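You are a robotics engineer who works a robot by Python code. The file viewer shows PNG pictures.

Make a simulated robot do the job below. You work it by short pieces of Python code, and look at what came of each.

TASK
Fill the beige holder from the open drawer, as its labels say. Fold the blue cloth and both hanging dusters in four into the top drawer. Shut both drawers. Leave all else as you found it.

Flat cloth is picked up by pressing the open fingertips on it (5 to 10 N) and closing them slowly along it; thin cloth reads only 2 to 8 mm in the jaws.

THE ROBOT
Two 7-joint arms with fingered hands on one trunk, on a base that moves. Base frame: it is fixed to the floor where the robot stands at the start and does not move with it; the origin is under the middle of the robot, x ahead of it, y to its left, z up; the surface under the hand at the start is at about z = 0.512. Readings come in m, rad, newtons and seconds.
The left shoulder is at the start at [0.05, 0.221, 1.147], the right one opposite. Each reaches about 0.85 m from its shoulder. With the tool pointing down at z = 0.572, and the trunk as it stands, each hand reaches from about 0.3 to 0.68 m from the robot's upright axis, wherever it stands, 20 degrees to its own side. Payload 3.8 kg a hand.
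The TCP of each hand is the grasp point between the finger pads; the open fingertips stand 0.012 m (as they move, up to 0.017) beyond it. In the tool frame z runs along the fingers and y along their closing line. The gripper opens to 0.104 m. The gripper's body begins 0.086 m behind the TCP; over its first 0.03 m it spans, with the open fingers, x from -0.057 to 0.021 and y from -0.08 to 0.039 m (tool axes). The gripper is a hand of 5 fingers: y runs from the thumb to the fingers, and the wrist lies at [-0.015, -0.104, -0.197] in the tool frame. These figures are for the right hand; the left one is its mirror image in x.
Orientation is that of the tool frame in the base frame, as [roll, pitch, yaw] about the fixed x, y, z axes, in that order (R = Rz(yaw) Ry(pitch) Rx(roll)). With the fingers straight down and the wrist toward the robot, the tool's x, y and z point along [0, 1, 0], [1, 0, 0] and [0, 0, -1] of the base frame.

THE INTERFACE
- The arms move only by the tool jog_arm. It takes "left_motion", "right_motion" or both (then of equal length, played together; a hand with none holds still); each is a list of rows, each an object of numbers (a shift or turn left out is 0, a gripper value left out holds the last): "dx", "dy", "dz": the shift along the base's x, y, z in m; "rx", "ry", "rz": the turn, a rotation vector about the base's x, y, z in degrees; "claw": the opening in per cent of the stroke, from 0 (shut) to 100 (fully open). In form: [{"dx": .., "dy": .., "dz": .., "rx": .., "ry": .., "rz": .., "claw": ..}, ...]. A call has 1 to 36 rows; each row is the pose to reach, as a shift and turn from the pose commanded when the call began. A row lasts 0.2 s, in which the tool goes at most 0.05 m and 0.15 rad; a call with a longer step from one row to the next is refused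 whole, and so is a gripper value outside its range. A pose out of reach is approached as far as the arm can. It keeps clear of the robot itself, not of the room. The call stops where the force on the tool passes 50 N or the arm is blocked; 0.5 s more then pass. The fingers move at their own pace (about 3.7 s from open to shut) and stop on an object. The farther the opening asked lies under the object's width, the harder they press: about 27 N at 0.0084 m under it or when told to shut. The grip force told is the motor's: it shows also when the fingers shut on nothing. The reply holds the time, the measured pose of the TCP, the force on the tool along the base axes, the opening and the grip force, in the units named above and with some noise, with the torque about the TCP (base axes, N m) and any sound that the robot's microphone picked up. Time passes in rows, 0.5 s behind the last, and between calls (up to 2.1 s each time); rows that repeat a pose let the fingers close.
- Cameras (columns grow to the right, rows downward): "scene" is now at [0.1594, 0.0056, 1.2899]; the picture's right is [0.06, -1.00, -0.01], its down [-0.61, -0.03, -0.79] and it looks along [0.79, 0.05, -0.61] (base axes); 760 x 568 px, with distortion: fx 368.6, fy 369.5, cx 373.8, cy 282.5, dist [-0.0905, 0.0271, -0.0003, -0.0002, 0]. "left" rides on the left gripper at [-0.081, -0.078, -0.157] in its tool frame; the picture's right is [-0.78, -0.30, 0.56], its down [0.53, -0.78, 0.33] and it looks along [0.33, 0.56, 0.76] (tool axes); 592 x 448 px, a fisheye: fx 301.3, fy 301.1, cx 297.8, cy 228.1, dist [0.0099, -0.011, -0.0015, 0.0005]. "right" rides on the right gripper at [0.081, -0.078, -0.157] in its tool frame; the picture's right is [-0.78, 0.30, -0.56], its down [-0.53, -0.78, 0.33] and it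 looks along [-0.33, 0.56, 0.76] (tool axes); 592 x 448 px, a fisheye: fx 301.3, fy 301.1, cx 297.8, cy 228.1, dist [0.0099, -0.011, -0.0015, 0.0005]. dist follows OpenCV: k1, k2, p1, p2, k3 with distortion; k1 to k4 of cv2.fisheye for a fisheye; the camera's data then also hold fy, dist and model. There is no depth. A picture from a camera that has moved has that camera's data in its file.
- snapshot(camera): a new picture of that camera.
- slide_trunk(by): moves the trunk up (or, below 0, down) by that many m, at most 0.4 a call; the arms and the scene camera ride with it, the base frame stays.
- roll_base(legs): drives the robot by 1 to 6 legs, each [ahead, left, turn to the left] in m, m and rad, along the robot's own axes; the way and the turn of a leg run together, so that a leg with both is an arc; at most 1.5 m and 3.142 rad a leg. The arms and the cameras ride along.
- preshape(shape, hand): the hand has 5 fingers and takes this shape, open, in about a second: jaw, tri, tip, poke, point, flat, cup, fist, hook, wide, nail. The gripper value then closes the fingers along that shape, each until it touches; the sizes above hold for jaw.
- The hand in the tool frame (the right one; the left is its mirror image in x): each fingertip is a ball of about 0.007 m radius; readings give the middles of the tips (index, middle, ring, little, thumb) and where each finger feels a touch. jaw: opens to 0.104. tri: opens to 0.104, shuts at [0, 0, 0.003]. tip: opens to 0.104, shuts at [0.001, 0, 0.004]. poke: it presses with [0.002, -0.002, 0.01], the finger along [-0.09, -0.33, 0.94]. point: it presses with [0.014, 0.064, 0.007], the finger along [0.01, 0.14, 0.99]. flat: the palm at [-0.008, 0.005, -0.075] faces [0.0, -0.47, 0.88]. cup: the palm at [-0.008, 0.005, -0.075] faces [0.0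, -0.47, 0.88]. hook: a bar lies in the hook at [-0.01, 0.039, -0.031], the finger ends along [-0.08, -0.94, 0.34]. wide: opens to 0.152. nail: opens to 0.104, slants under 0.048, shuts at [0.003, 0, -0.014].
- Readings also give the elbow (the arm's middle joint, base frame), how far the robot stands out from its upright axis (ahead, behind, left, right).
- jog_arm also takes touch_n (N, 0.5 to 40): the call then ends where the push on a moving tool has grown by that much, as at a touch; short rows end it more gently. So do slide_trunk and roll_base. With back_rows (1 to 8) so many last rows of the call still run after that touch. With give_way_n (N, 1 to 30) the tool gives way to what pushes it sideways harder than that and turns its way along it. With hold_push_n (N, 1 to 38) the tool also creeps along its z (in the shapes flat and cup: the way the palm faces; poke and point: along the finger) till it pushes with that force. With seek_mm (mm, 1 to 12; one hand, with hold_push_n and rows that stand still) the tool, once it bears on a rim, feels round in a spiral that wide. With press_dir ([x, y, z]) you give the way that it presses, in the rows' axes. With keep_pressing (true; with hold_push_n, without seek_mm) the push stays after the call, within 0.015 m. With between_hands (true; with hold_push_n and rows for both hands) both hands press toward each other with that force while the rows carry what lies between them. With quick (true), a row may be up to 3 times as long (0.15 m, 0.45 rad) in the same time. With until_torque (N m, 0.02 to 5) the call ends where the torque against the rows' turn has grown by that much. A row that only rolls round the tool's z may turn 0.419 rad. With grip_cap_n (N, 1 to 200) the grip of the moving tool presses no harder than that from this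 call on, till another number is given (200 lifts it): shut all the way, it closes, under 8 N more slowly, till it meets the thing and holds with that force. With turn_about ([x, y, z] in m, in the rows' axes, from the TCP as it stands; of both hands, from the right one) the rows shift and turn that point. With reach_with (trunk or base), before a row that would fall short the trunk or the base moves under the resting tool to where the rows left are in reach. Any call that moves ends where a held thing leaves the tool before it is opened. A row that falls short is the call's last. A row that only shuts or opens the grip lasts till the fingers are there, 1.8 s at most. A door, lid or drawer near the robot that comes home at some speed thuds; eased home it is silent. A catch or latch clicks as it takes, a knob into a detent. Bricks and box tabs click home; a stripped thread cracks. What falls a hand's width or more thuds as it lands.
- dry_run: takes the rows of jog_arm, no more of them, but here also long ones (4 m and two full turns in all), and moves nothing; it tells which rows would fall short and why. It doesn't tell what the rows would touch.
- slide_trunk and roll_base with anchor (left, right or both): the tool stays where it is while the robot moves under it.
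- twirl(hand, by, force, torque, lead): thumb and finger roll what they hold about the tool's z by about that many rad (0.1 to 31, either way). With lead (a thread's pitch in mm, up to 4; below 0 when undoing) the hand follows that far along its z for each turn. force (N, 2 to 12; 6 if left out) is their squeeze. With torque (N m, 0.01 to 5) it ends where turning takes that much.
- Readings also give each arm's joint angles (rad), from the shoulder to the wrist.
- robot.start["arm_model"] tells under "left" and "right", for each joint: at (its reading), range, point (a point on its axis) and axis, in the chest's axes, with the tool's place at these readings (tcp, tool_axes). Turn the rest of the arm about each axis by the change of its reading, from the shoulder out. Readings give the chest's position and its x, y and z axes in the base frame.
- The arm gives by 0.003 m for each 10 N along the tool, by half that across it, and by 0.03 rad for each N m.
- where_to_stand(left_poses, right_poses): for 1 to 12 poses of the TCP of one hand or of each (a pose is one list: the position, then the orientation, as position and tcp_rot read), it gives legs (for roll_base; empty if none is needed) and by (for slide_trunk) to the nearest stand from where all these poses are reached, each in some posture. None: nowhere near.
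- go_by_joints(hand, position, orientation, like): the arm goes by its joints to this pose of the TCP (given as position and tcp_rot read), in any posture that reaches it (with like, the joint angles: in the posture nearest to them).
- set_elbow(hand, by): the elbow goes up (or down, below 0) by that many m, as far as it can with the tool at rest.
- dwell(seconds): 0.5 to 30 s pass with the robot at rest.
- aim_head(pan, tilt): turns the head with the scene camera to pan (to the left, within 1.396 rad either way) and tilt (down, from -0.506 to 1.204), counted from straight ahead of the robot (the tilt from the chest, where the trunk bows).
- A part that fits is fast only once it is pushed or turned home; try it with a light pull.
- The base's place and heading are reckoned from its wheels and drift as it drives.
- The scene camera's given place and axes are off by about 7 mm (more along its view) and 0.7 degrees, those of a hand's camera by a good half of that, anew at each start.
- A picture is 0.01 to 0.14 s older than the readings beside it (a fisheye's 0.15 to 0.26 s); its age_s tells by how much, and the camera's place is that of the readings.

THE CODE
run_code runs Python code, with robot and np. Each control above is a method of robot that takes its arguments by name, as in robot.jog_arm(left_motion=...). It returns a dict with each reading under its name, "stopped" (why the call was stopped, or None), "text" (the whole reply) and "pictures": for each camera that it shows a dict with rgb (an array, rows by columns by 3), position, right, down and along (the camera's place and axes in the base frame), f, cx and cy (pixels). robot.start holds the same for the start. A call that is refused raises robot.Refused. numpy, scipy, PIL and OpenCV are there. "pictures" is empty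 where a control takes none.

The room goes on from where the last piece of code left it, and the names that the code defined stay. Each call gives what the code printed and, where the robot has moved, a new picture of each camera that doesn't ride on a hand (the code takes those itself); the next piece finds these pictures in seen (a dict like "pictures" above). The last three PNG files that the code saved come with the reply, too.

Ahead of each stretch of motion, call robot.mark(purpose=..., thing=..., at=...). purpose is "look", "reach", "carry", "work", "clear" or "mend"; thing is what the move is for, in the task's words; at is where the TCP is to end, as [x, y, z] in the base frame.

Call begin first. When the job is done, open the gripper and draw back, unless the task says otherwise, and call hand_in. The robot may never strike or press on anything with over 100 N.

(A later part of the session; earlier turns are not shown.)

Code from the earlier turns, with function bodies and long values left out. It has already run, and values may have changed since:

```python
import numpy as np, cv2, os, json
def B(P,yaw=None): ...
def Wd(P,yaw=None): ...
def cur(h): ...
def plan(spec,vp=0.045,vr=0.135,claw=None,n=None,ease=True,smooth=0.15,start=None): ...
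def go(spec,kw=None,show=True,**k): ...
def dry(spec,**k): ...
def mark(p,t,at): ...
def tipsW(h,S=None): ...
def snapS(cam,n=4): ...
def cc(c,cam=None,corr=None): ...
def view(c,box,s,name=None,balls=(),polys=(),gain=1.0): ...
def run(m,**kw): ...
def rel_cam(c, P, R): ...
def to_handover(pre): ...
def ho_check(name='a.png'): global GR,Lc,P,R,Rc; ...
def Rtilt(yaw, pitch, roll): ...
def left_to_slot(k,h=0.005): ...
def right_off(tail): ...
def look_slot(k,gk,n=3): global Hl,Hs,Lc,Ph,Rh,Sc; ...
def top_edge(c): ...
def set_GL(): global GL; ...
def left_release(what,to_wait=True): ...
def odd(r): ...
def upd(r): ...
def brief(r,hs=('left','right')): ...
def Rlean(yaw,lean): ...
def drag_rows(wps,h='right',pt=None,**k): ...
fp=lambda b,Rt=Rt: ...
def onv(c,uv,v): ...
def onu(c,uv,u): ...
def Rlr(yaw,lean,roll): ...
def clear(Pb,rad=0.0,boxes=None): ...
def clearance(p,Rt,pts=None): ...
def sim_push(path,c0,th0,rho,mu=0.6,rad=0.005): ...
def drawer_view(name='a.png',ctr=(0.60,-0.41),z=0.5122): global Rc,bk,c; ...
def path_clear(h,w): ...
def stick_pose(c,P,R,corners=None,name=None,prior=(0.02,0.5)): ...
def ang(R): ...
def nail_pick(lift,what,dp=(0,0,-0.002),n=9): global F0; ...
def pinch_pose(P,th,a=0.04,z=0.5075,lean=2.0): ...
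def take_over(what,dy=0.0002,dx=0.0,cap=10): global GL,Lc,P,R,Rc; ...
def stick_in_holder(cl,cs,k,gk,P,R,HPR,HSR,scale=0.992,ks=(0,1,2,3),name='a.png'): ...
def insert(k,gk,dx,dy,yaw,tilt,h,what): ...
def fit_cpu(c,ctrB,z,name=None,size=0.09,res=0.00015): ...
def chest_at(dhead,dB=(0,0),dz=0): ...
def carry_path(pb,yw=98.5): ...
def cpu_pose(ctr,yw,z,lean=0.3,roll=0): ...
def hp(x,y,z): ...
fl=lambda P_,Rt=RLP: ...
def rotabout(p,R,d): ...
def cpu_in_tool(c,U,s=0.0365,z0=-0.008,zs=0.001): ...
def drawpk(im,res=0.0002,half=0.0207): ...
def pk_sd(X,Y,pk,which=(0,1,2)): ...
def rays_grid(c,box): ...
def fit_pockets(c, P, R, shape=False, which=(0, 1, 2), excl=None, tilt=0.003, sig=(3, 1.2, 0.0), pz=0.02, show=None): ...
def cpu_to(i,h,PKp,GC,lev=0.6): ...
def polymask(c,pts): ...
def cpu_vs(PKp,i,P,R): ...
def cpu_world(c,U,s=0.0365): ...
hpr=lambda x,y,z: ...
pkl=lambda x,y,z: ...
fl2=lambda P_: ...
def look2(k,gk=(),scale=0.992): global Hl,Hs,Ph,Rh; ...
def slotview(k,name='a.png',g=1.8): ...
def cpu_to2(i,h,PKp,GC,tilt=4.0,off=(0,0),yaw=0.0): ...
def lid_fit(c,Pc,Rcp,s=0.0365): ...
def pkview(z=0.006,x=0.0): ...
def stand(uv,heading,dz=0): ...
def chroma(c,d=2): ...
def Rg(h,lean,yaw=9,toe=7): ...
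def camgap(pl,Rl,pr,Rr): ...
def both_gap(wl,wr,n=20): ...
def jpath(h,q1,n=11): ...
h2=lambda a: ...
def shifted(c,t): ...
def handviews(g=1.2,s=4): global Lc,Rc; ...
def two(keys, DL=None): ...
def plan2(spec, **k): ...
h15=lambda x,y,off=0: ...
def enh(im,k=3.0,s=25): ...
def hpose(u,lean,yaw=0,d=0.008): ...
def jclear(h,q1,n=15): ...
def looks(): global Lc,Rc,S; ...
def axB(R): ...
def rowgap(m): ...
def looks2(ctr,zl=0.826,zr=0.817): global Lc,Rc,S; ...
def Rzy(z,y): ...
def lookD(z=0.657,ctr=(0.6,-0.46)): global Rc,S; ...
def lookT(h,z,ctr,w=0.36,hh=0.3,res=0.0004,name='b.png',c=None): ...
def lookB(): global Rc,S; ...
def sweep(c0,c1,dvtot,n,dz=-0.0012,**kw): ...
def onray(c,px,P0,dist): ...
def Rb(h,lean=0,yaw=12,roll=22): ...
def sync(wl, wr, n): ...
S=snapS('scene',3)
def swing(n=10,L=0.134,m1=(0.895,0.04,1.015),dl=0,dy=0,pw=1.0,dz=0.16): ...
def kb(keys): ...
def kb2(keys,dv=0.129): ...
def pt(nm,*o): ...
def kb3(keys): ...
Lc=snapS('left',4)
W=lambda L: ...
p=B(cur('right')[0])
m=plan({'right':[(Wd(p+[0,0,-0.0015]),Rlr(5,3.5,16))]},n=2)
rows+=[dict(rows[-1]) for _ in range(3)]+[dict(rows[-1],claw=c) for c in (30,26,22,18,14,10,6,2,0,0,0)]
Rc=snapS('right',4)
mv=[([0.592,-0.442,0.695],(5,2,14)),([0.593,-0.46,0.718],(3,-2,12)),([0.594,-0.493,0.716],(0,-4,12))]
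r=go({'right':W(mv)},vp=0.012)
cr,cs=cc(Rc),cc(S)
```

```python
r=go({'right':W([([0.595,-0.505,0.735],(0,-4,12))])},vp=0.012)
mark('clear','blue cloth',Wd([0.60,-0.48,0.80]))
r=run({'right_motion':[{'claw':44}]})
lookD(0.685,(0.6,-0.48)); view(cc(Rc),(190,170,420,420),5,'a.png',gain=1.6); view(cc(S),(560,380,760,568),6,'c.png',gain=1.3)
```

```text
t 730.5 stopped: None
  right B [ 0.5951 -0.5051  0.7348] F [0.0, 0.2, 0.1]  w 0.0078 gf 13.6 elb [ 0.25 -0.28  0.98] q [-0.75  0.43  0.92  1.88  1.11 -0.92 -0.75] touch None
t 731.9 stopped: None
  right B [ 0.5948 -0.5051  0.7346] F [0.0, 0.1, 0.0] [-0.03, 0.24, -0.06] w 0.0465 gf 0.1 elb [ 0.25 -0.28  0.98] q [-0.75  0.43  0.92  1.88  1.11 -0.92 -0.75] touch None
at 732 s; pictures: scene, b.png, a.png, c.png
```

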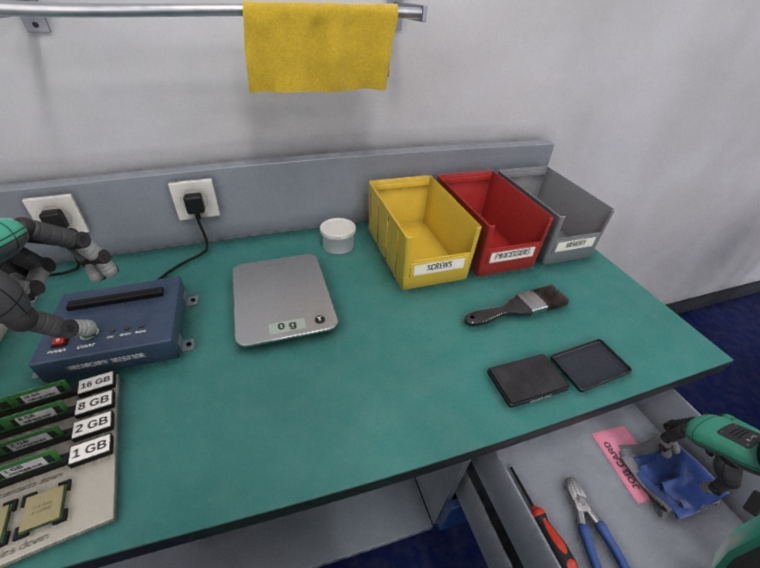

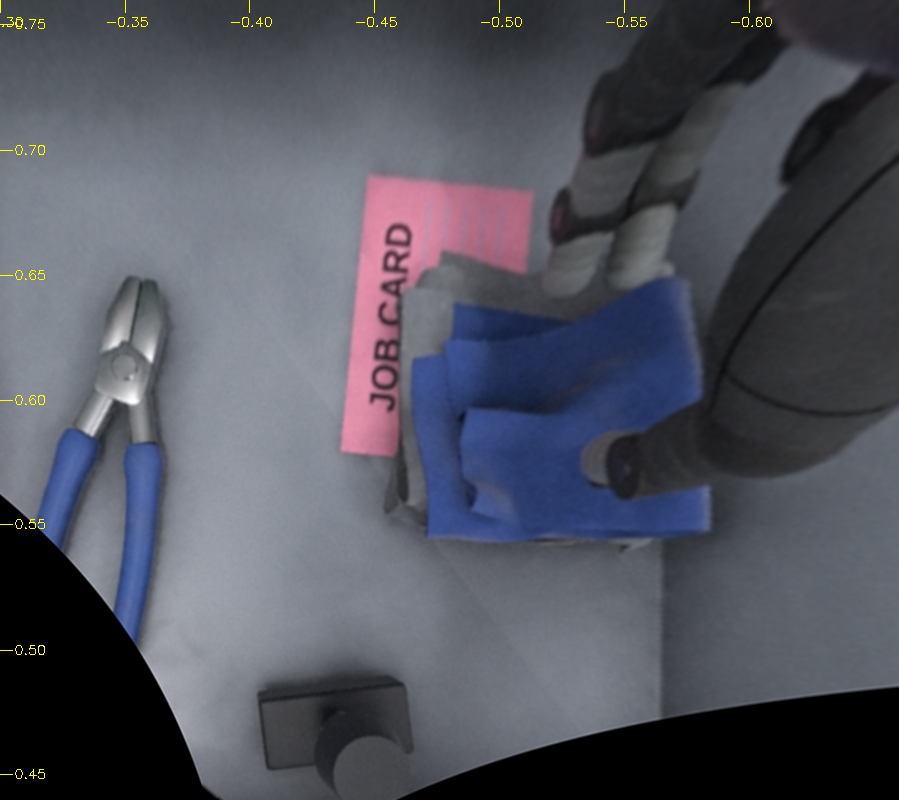

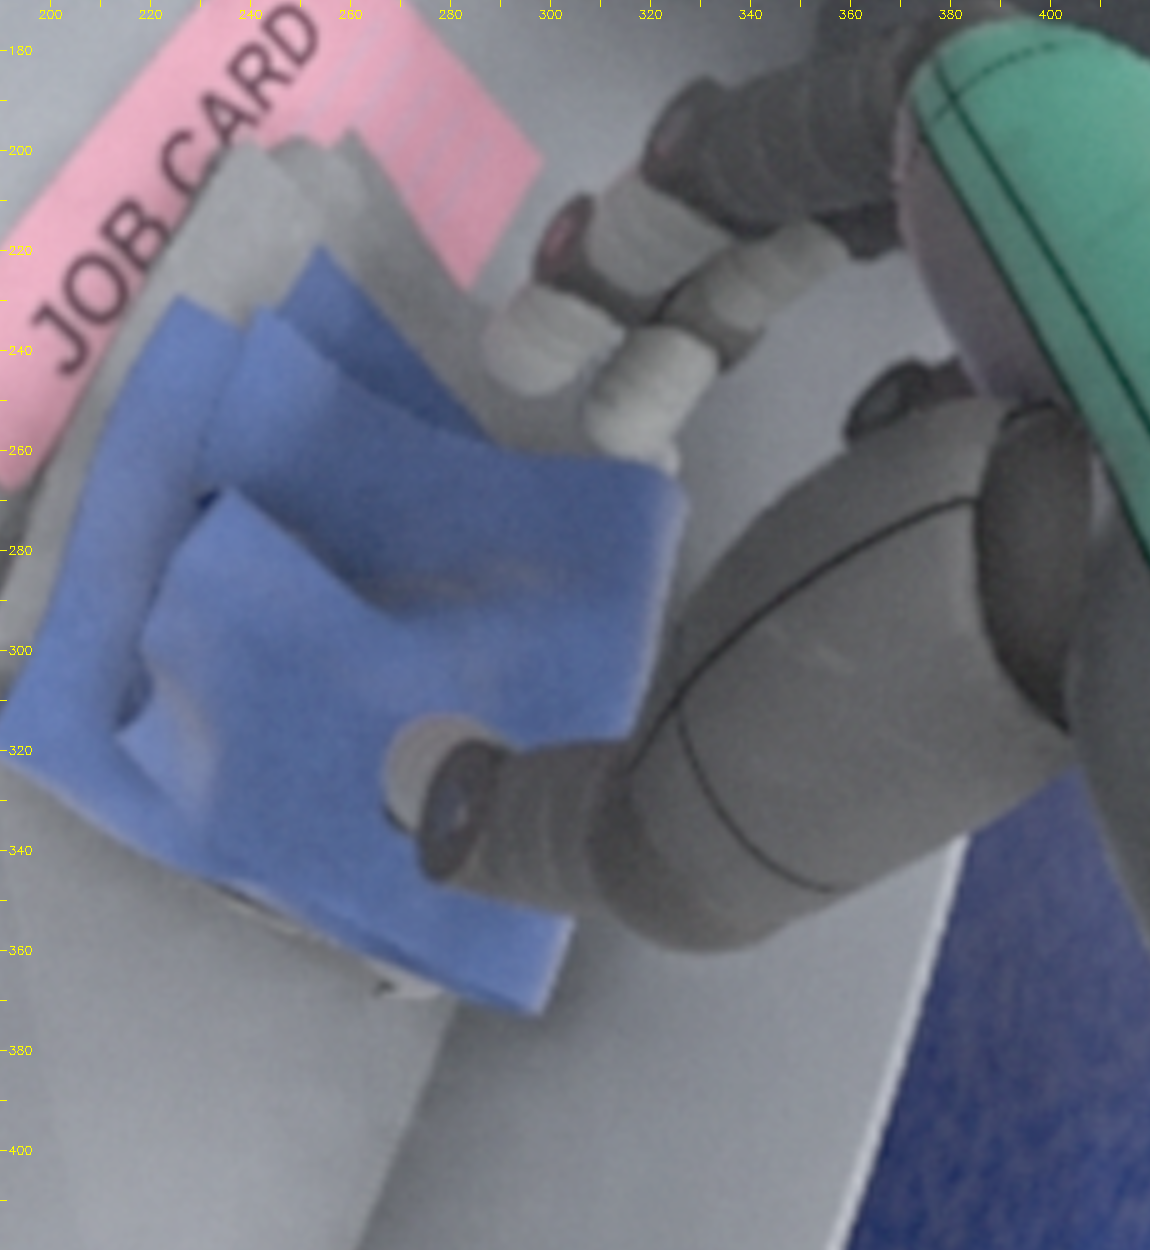

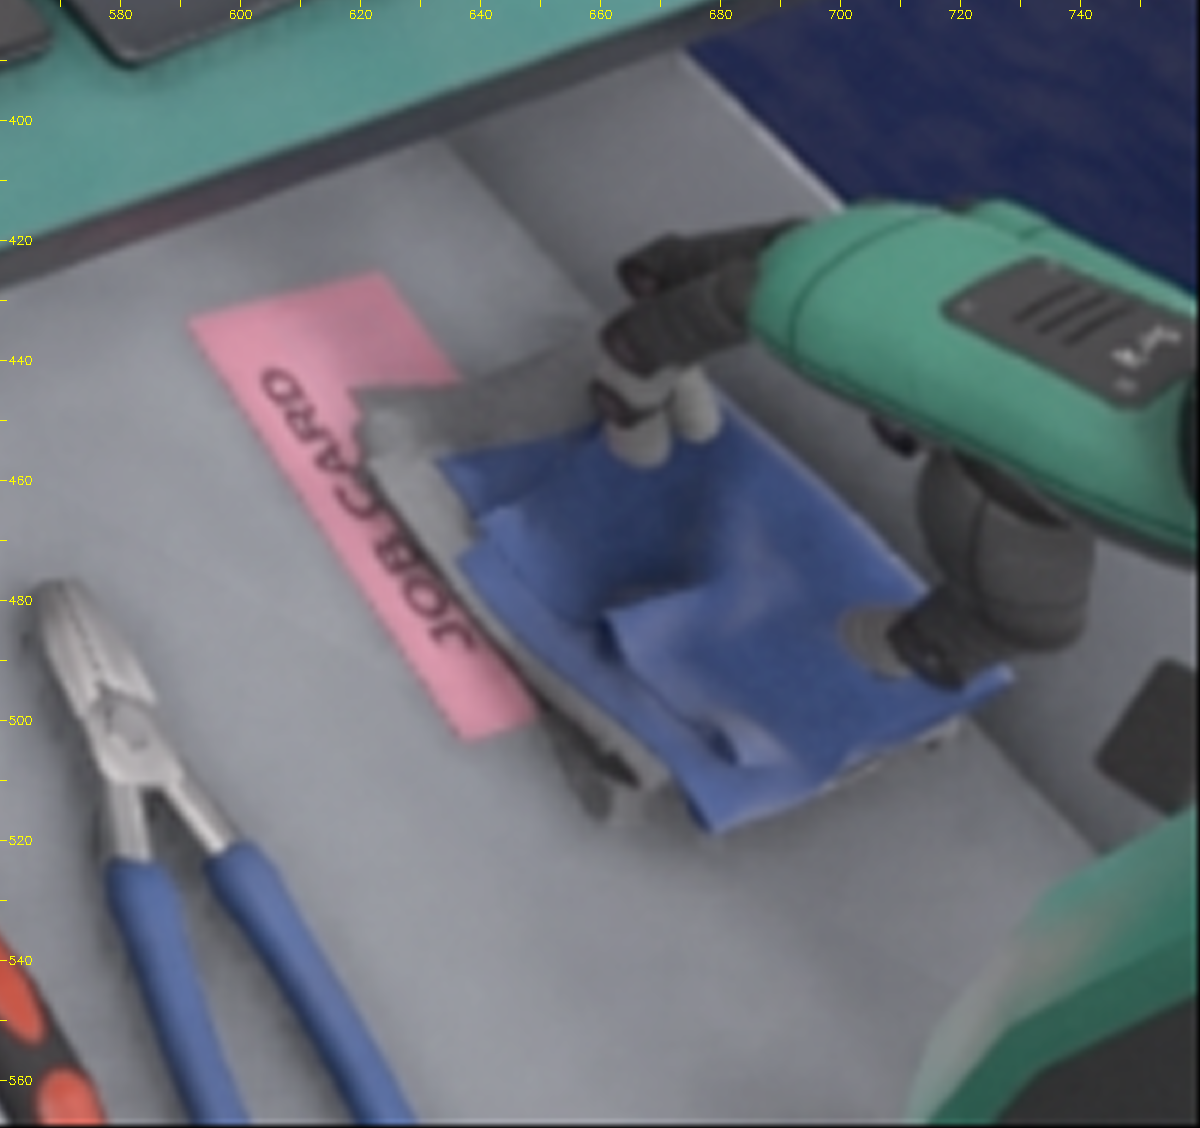

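```python
Rd=(0,-13,8)
mark('mend','blue cloth',Wd([0.593,-0.497,0.686]))
r=go({'right':W([([0.593,-0.497,0.712],Rd)])},vp=0.008,claw={'right':25})
r=go({'right':W([([0.593,-0.497,0.6855],Rd)])},vp=0.004,ease=False,kw=dict(touch_n=1.0))
print([B(p).round(4).tolist() for p in tipsW('right')])
r=run({'right_motion':[{'claw':c} for c in (30,35,40,45,46,46)]})
lookD(0.685,(0.6,-0.48)); view(cc(Rc),(190,170,420,420),5,'a.png',gain=1.6); view(cc(S),(560,380,760,568),6,'c.png',gain=1.3)
```

```text
t 733.4 stopped: None
  right B [ 0.5937 -0.4972  0.7121] F [-0.4, -0.1, 0.1]  w 0.0246 gf 0.2 elb [ 0.27 -0.3   0.98] q [-0.72  0.54  0.84  1.81  1.03 -1.04 -0.63] touch None
t 735.1 stopped: None
  right B [ 0.5921 -0.4965  0.6858] F [-0.2, -0.2, 0.0]  w 0.0255 gf 0.2 elb [ 0.27 -0.3   0.98] q [-0.69  0.53  0.78  1.74  1.02 -0.98 -0.66] touch None
[[0.6106, -0.4889, 0.6767], [0.6103, -0.5055, 0.6788], [0.5986, -0.5133, 0.7445], [0.5992, -0.5234, 0.7516], [0.5707, -0.4969, 0.6881]]
t 737.3 stopped: None
  right B [ 0.5922 -0.4965  0.6856] F [-0.1, -0.1, 0.4] [-0.22, -0.05, 0.28] w 0.0468 gf 0.0 elb [ 0.27 -0.3   0.98] q [-0.69  0.53  0.78  1.74  1.02 -0.98 -0.66] touch None
at 737 s; pictures: scene, b.png, a.png, c.png
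```

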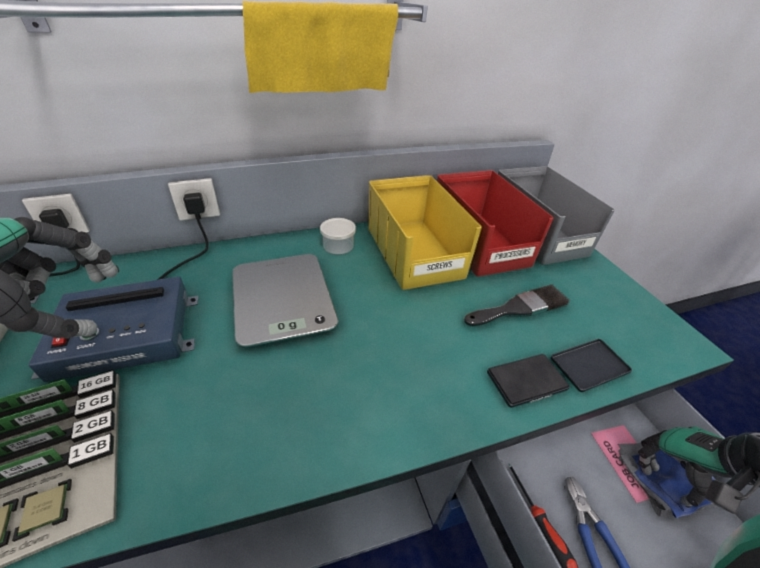

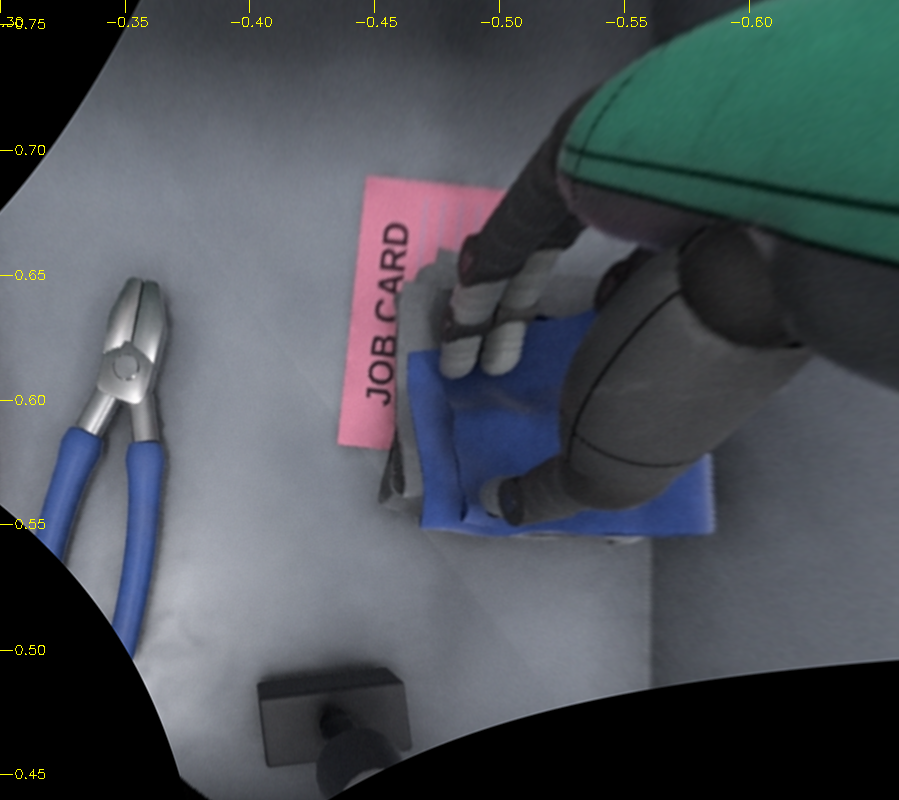

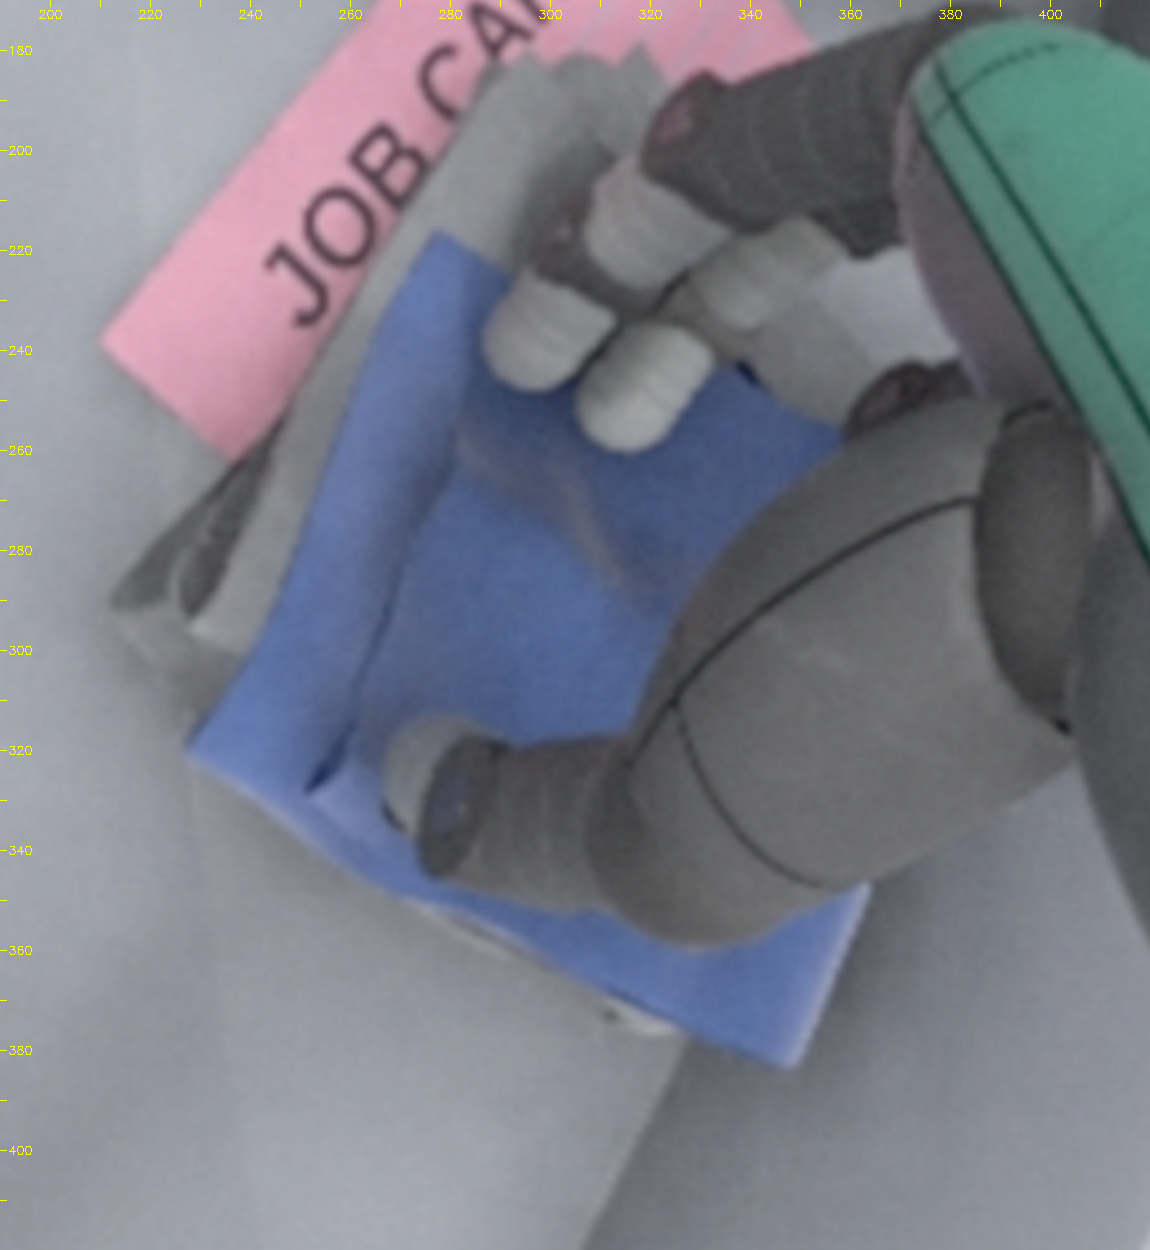

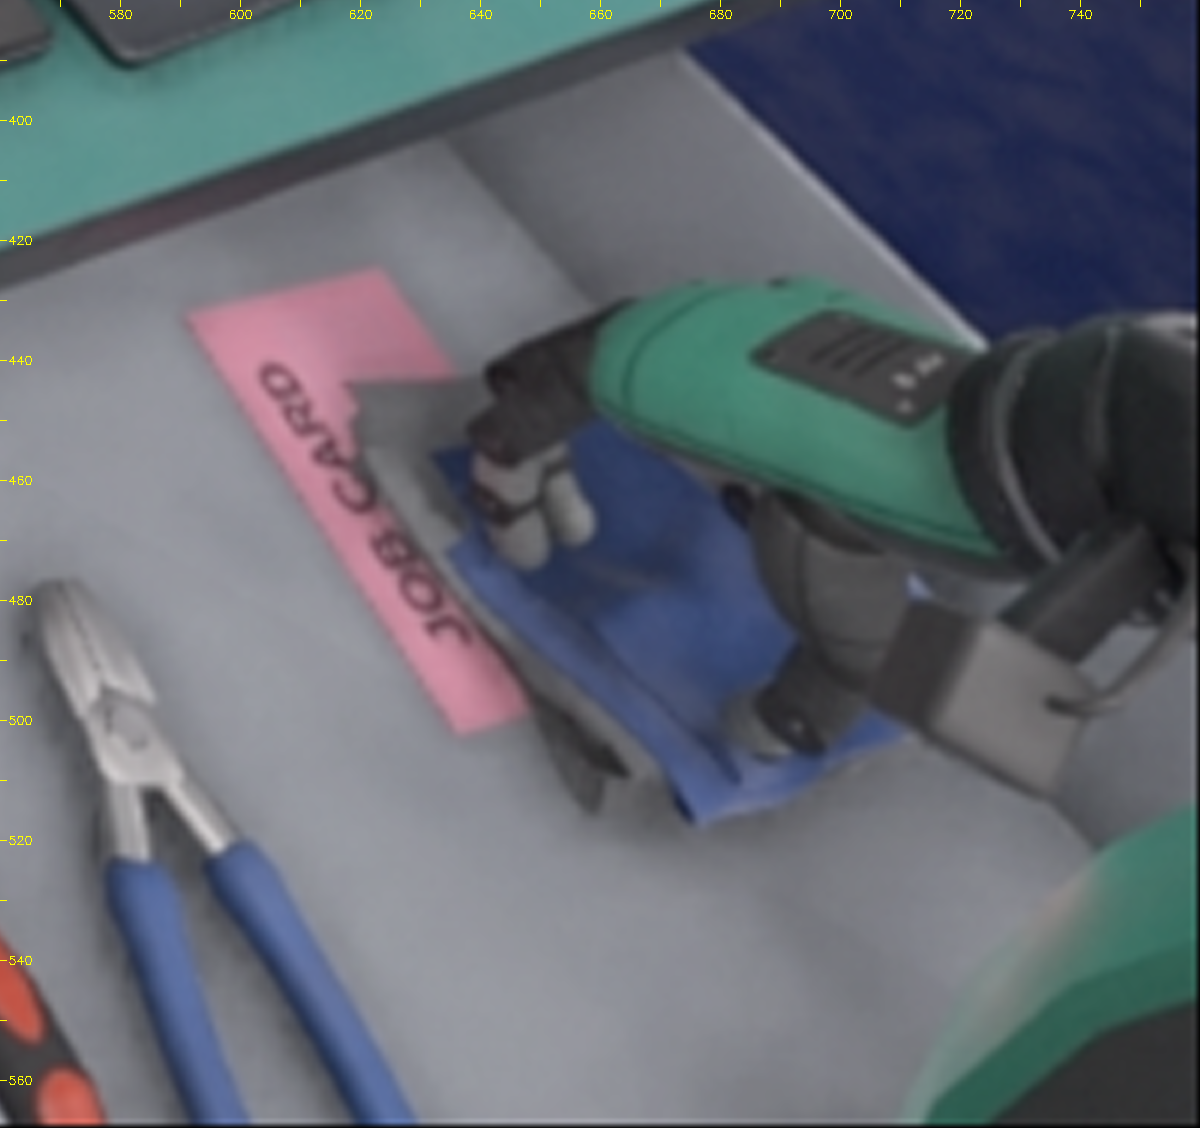

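```python
mark('clear','blue cloth',Wd([0.61,-0.44,0.88]))
r=go({'right':W([([0.592,-0.497,0.73],Rd),([0.60,-0.475,0.81],(5,-6,4)),([0.61,-0.44,0.88],(10,0,0))])},vp=0.035)
lookD(0.685,(0.6,-0.48)); view(cc(Rc),(130,240,330,440),6,'a.png',gain=1.6); view(cc(S),(560,380,760,568),6,'c.png',gain=1.3)
```

```text
t 739.3 stopped: None
  right B [ 0.6098 -0.4404  0.8801] F [-0.3, -0.2, 0.0]  w 0.0475 gf 0.1 elb [ 0.24 -0.29  1.  ] q [-0.8   0.48  1.23  2.12  1.47 -1.34 -0.67] touch None
at 739 s; pictures: scene, b.png, a.png, c.png
```

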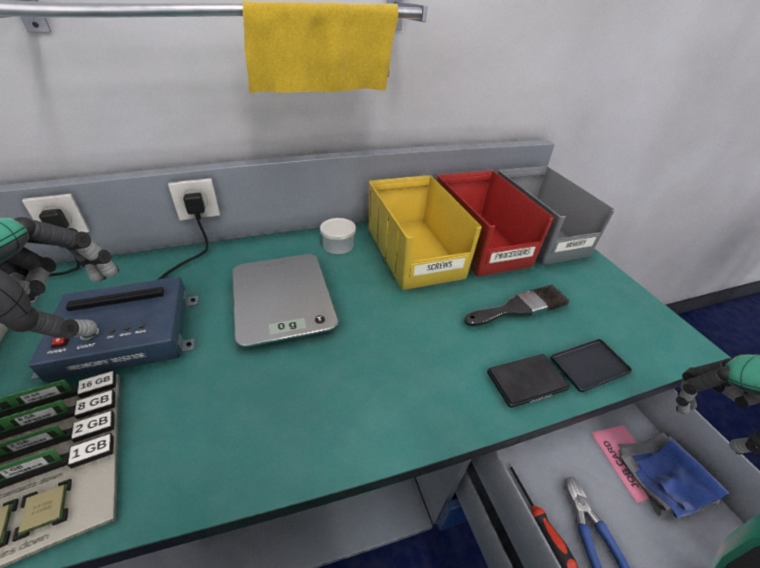

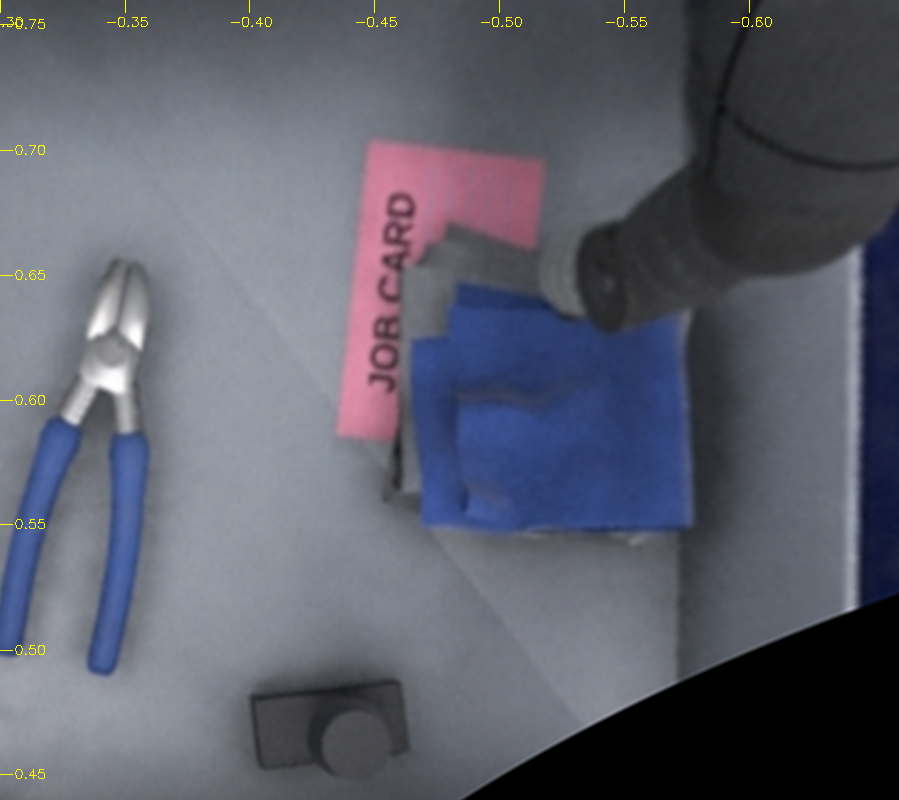

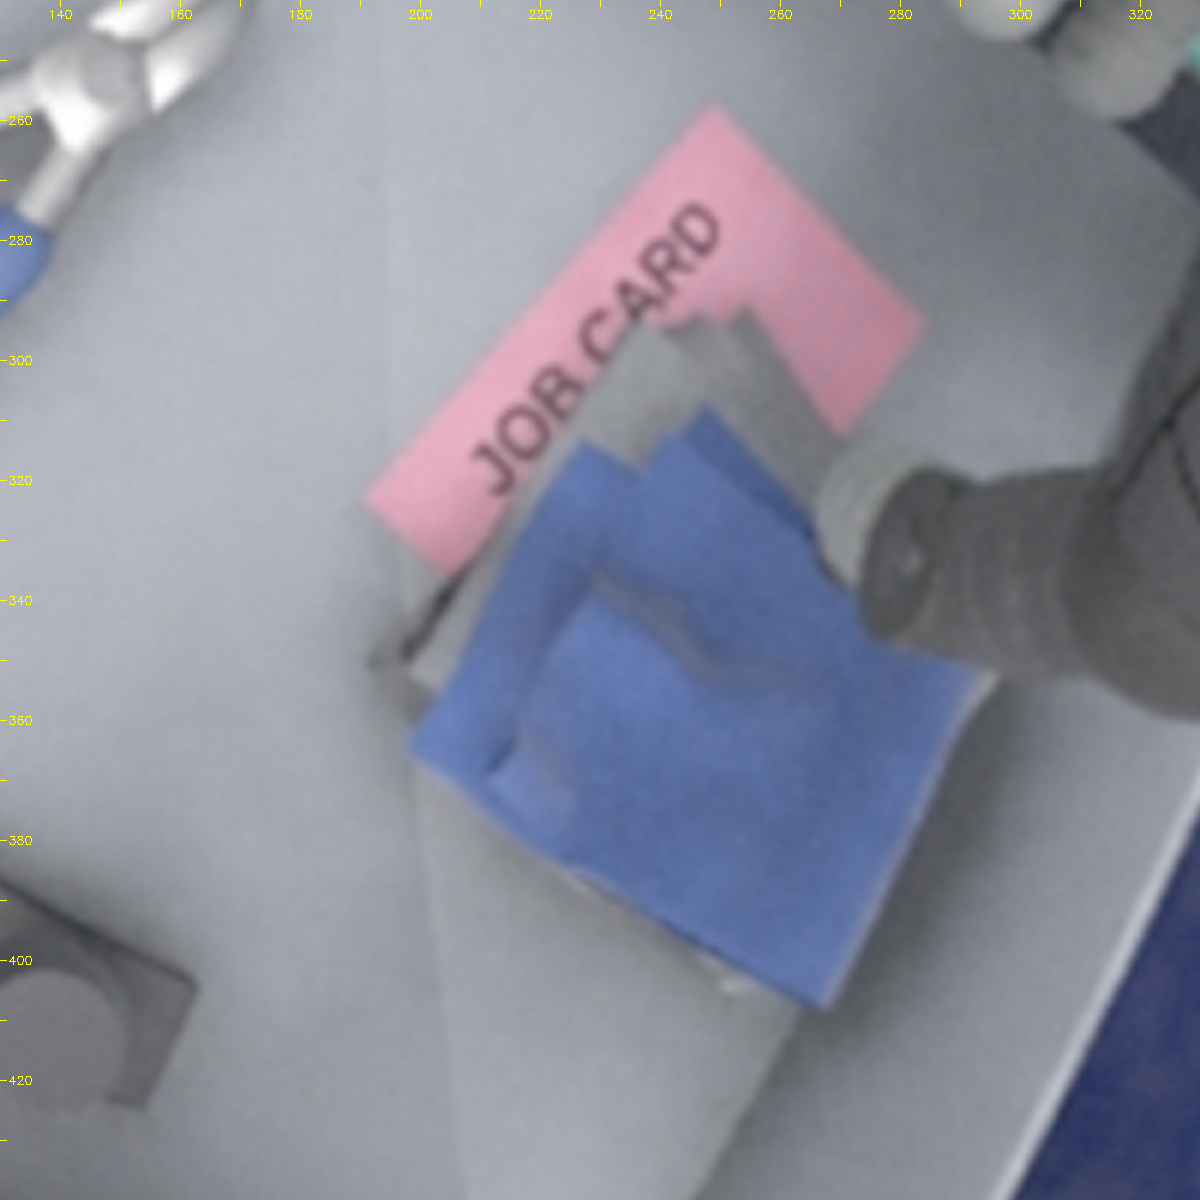

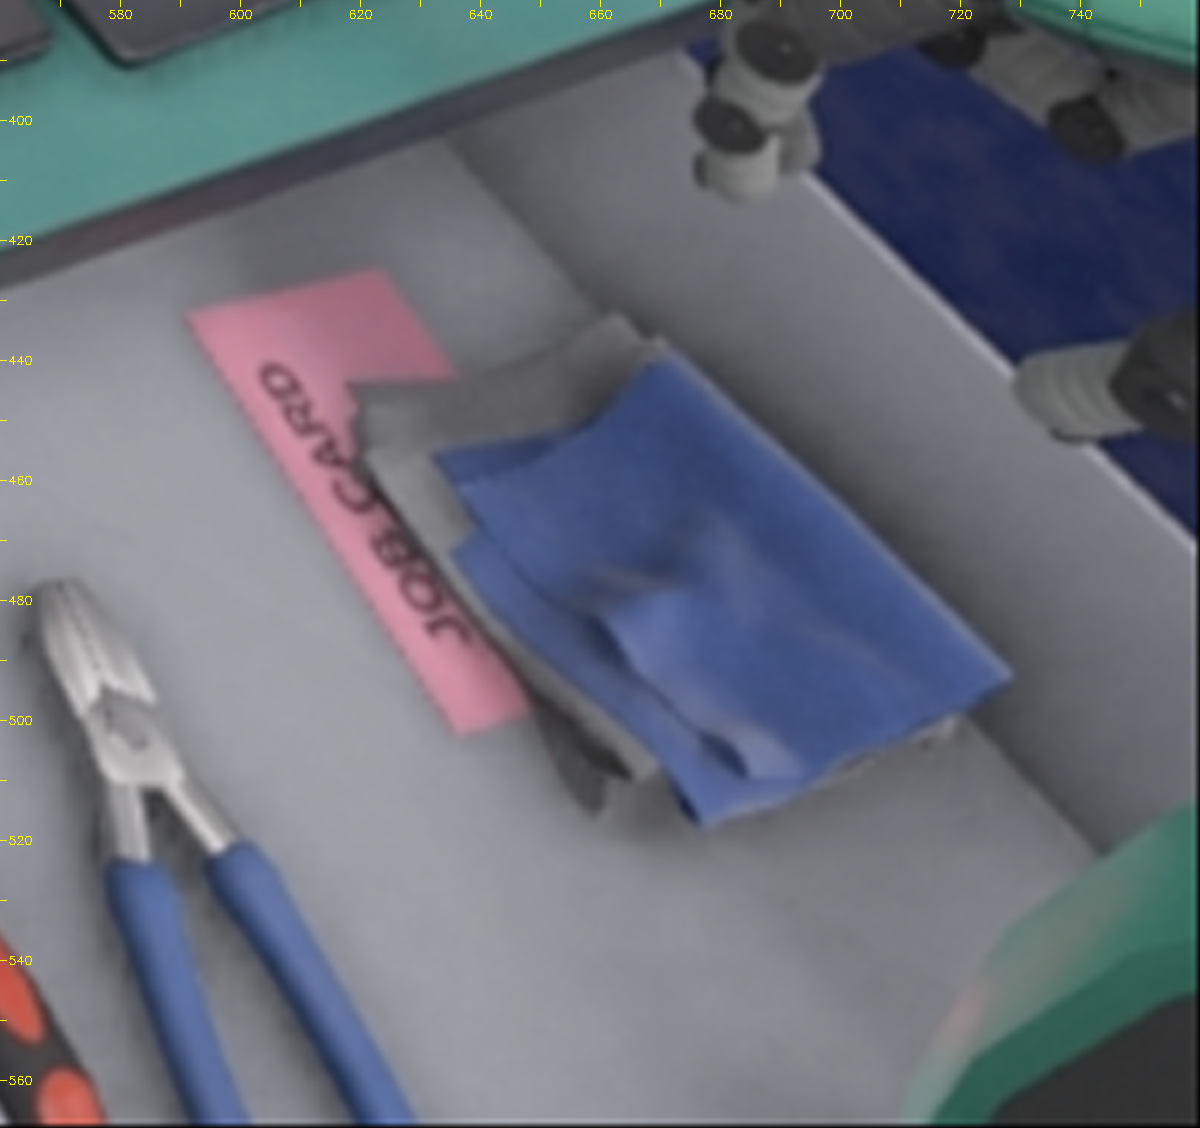

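```python
mark('reach','hanging duster',Wd([1.195,-0.172,1.255]))
r=upd(robot.slide_trunk(by=0.11)); brief(r); print({k:v for k,v in r.items() if 'chest' in k})
LE=54
ZL,ZR=1.264,1.2535
def railpose(h,d,v=None,lean=LE):
    R=Rg(h,lean); zt=axB(R)[2]; v=v if v is not None else (0.03 if h=='left' else -0.171)
    return (Wd(np.array([1.197,v,ZL if h=='left' else ZR])+d*zt),R)
spec={'left':[(Wd([0.98,0.14,1.27]),Rlr(-10,40,14)),railpose('left',-0.10),railpose('left',-0.06)],
      'right':[(Wd([0.74,-0.36,1.10]),Rlr(10,20,-3)),(Wd([0.95,-0.24,1.27]),Rlr(9,42,-6)),railpose('right',-0.10),railpose('right',-0.06)]}
dry(spec); s2={h:spec[h]+[railpose(h,-0.003)] for h in spec}; dry(s2); print(np.round(rowgap(plan(s2)),3))
S=snapS('scene',4); view(cc(S),(180,0,480,200),5,'a.png')
```

```text
t 741.2 stopped: None
  left B [0.8596 0.2403 1.158 ] F [-0.3, -0.2, 0.0]  w 0.044 gf 0.1 elb [0.49 0.59 1.23] q [ 0.96  1.34 -0.85  2.28  1.03 -0.73  0.96] touch None
  right B [ 0.6096 -0.4409  0.9886] F [-0.1, 0.2, 0.1]  w 0.0475 gf 0.0 elb [ 0.26 -0.29  1.07] q [-0.65  0.47  1.16  2.09  1.31 -1.48 -0.65] touch None
{'chest position': [0.3427, 0.1552, 1.2731], 'chest axes': [[0.9806, 0.1929, -0.0351], [-0.193, 0.9812, 0.0], [0.0344, 0.0068, 0.9994]]}
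17 rows: every row is in reach
left fingertips at the last pose, as now bent (base frame): [[1.142, 0.253, 1.323], [1.143, 0.27, 1.322], [1.075, 0.291, 1.325], [1.069, 0.303, 1.327], [1.106, 0.26, 1.273]]
right fingertips at the last pose, as now bent (base frame): [[1.182, 0.051, 1.314], [1.189, 0.036, 1.312], [1.134, -0.01, 1.315], [1.133, -0.023, 1.317], [1.15, 0.03, 1.263]]
19 rows: every row is in reach
left fingertips at the last pose, as now bent (base frame): [[1.188, 0.247, 1.29], [1.189, 0.265, 1.288], [1.121, 0.286, 1.292], [1.115, 0.297, 1.294], [1.152, 0.255, 1.24]]
right fingertips at the last pose, as now bent (base frame): [[1.222, 0.073, 1.28], [1.23, 0.058, 1.279], [1.174, 0.012, 1.282], [1.173, -0.001, 1.284], [1.191, 0.052, 1.229]]
[0.605 0.573 0.54  0.508 0.475 0.439 0.403 0.367 0.332 0.296 0.261 0.228 0.198 0.169 0.144 0.127 0.108 0.094 0.087]
at 741 s; pictures: scene, a.png
```

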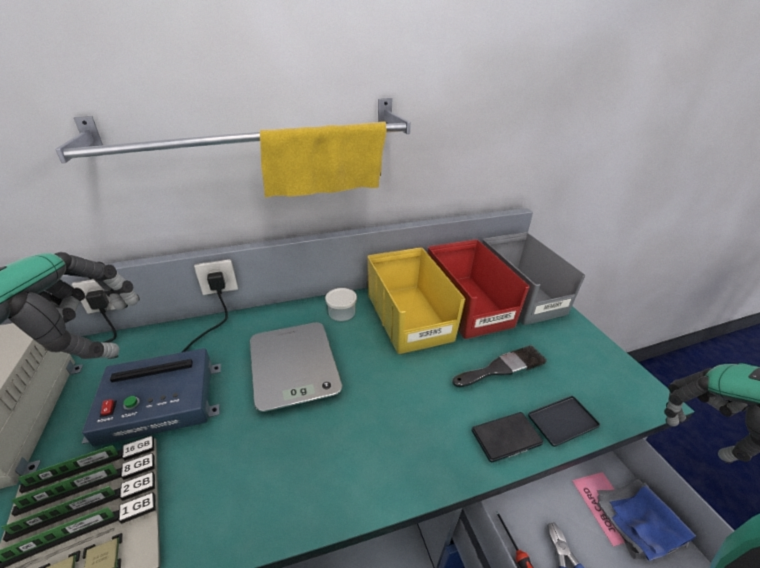

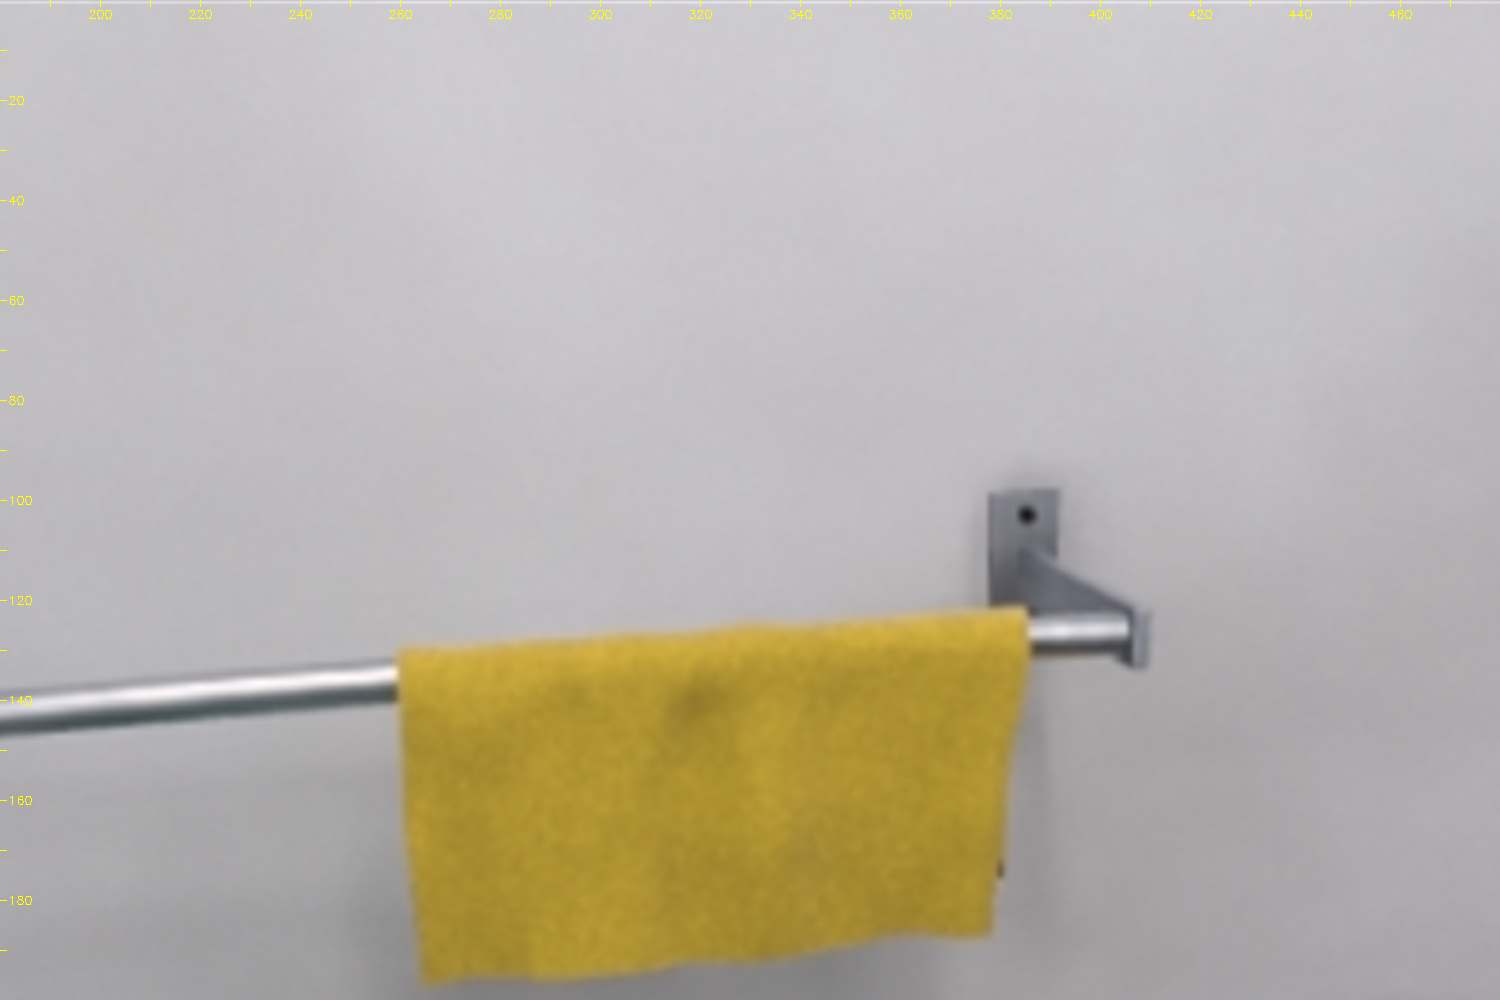

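```python
r=go(spec,claw={'left':44,'right':44},vp=0.045)
looks2(None); view(cc(Lc),(200,150,480,400),5,'b.png',gain=1.2); view(cc(Rc),(130,150,410,400),5,'c.png',gain=1.2)
```

```text
t 745.1 stopped: None
  left B [1.1506 0.0443 1.3006] F [-0.3, -0.2, -0.1]  w 0.044 gf 0.1 elb [0.7  0.32 1.24] q [ 1.43  0.11 -1.03  1.    0.05 -0.58  1.06] touch None
  right B [ 1.1521 -0.1861  1.2899] F [-0.2, 0.0, -0.3]  w 0.0461 gf 0.0 elb [ 0.65 -0.28  1.18] q [ 1.12  0.55 -0.41  1.16  1.   -0.51 -0.17] touch None
at 745 s; pictures: scene, a.png, b.png, c.png
```

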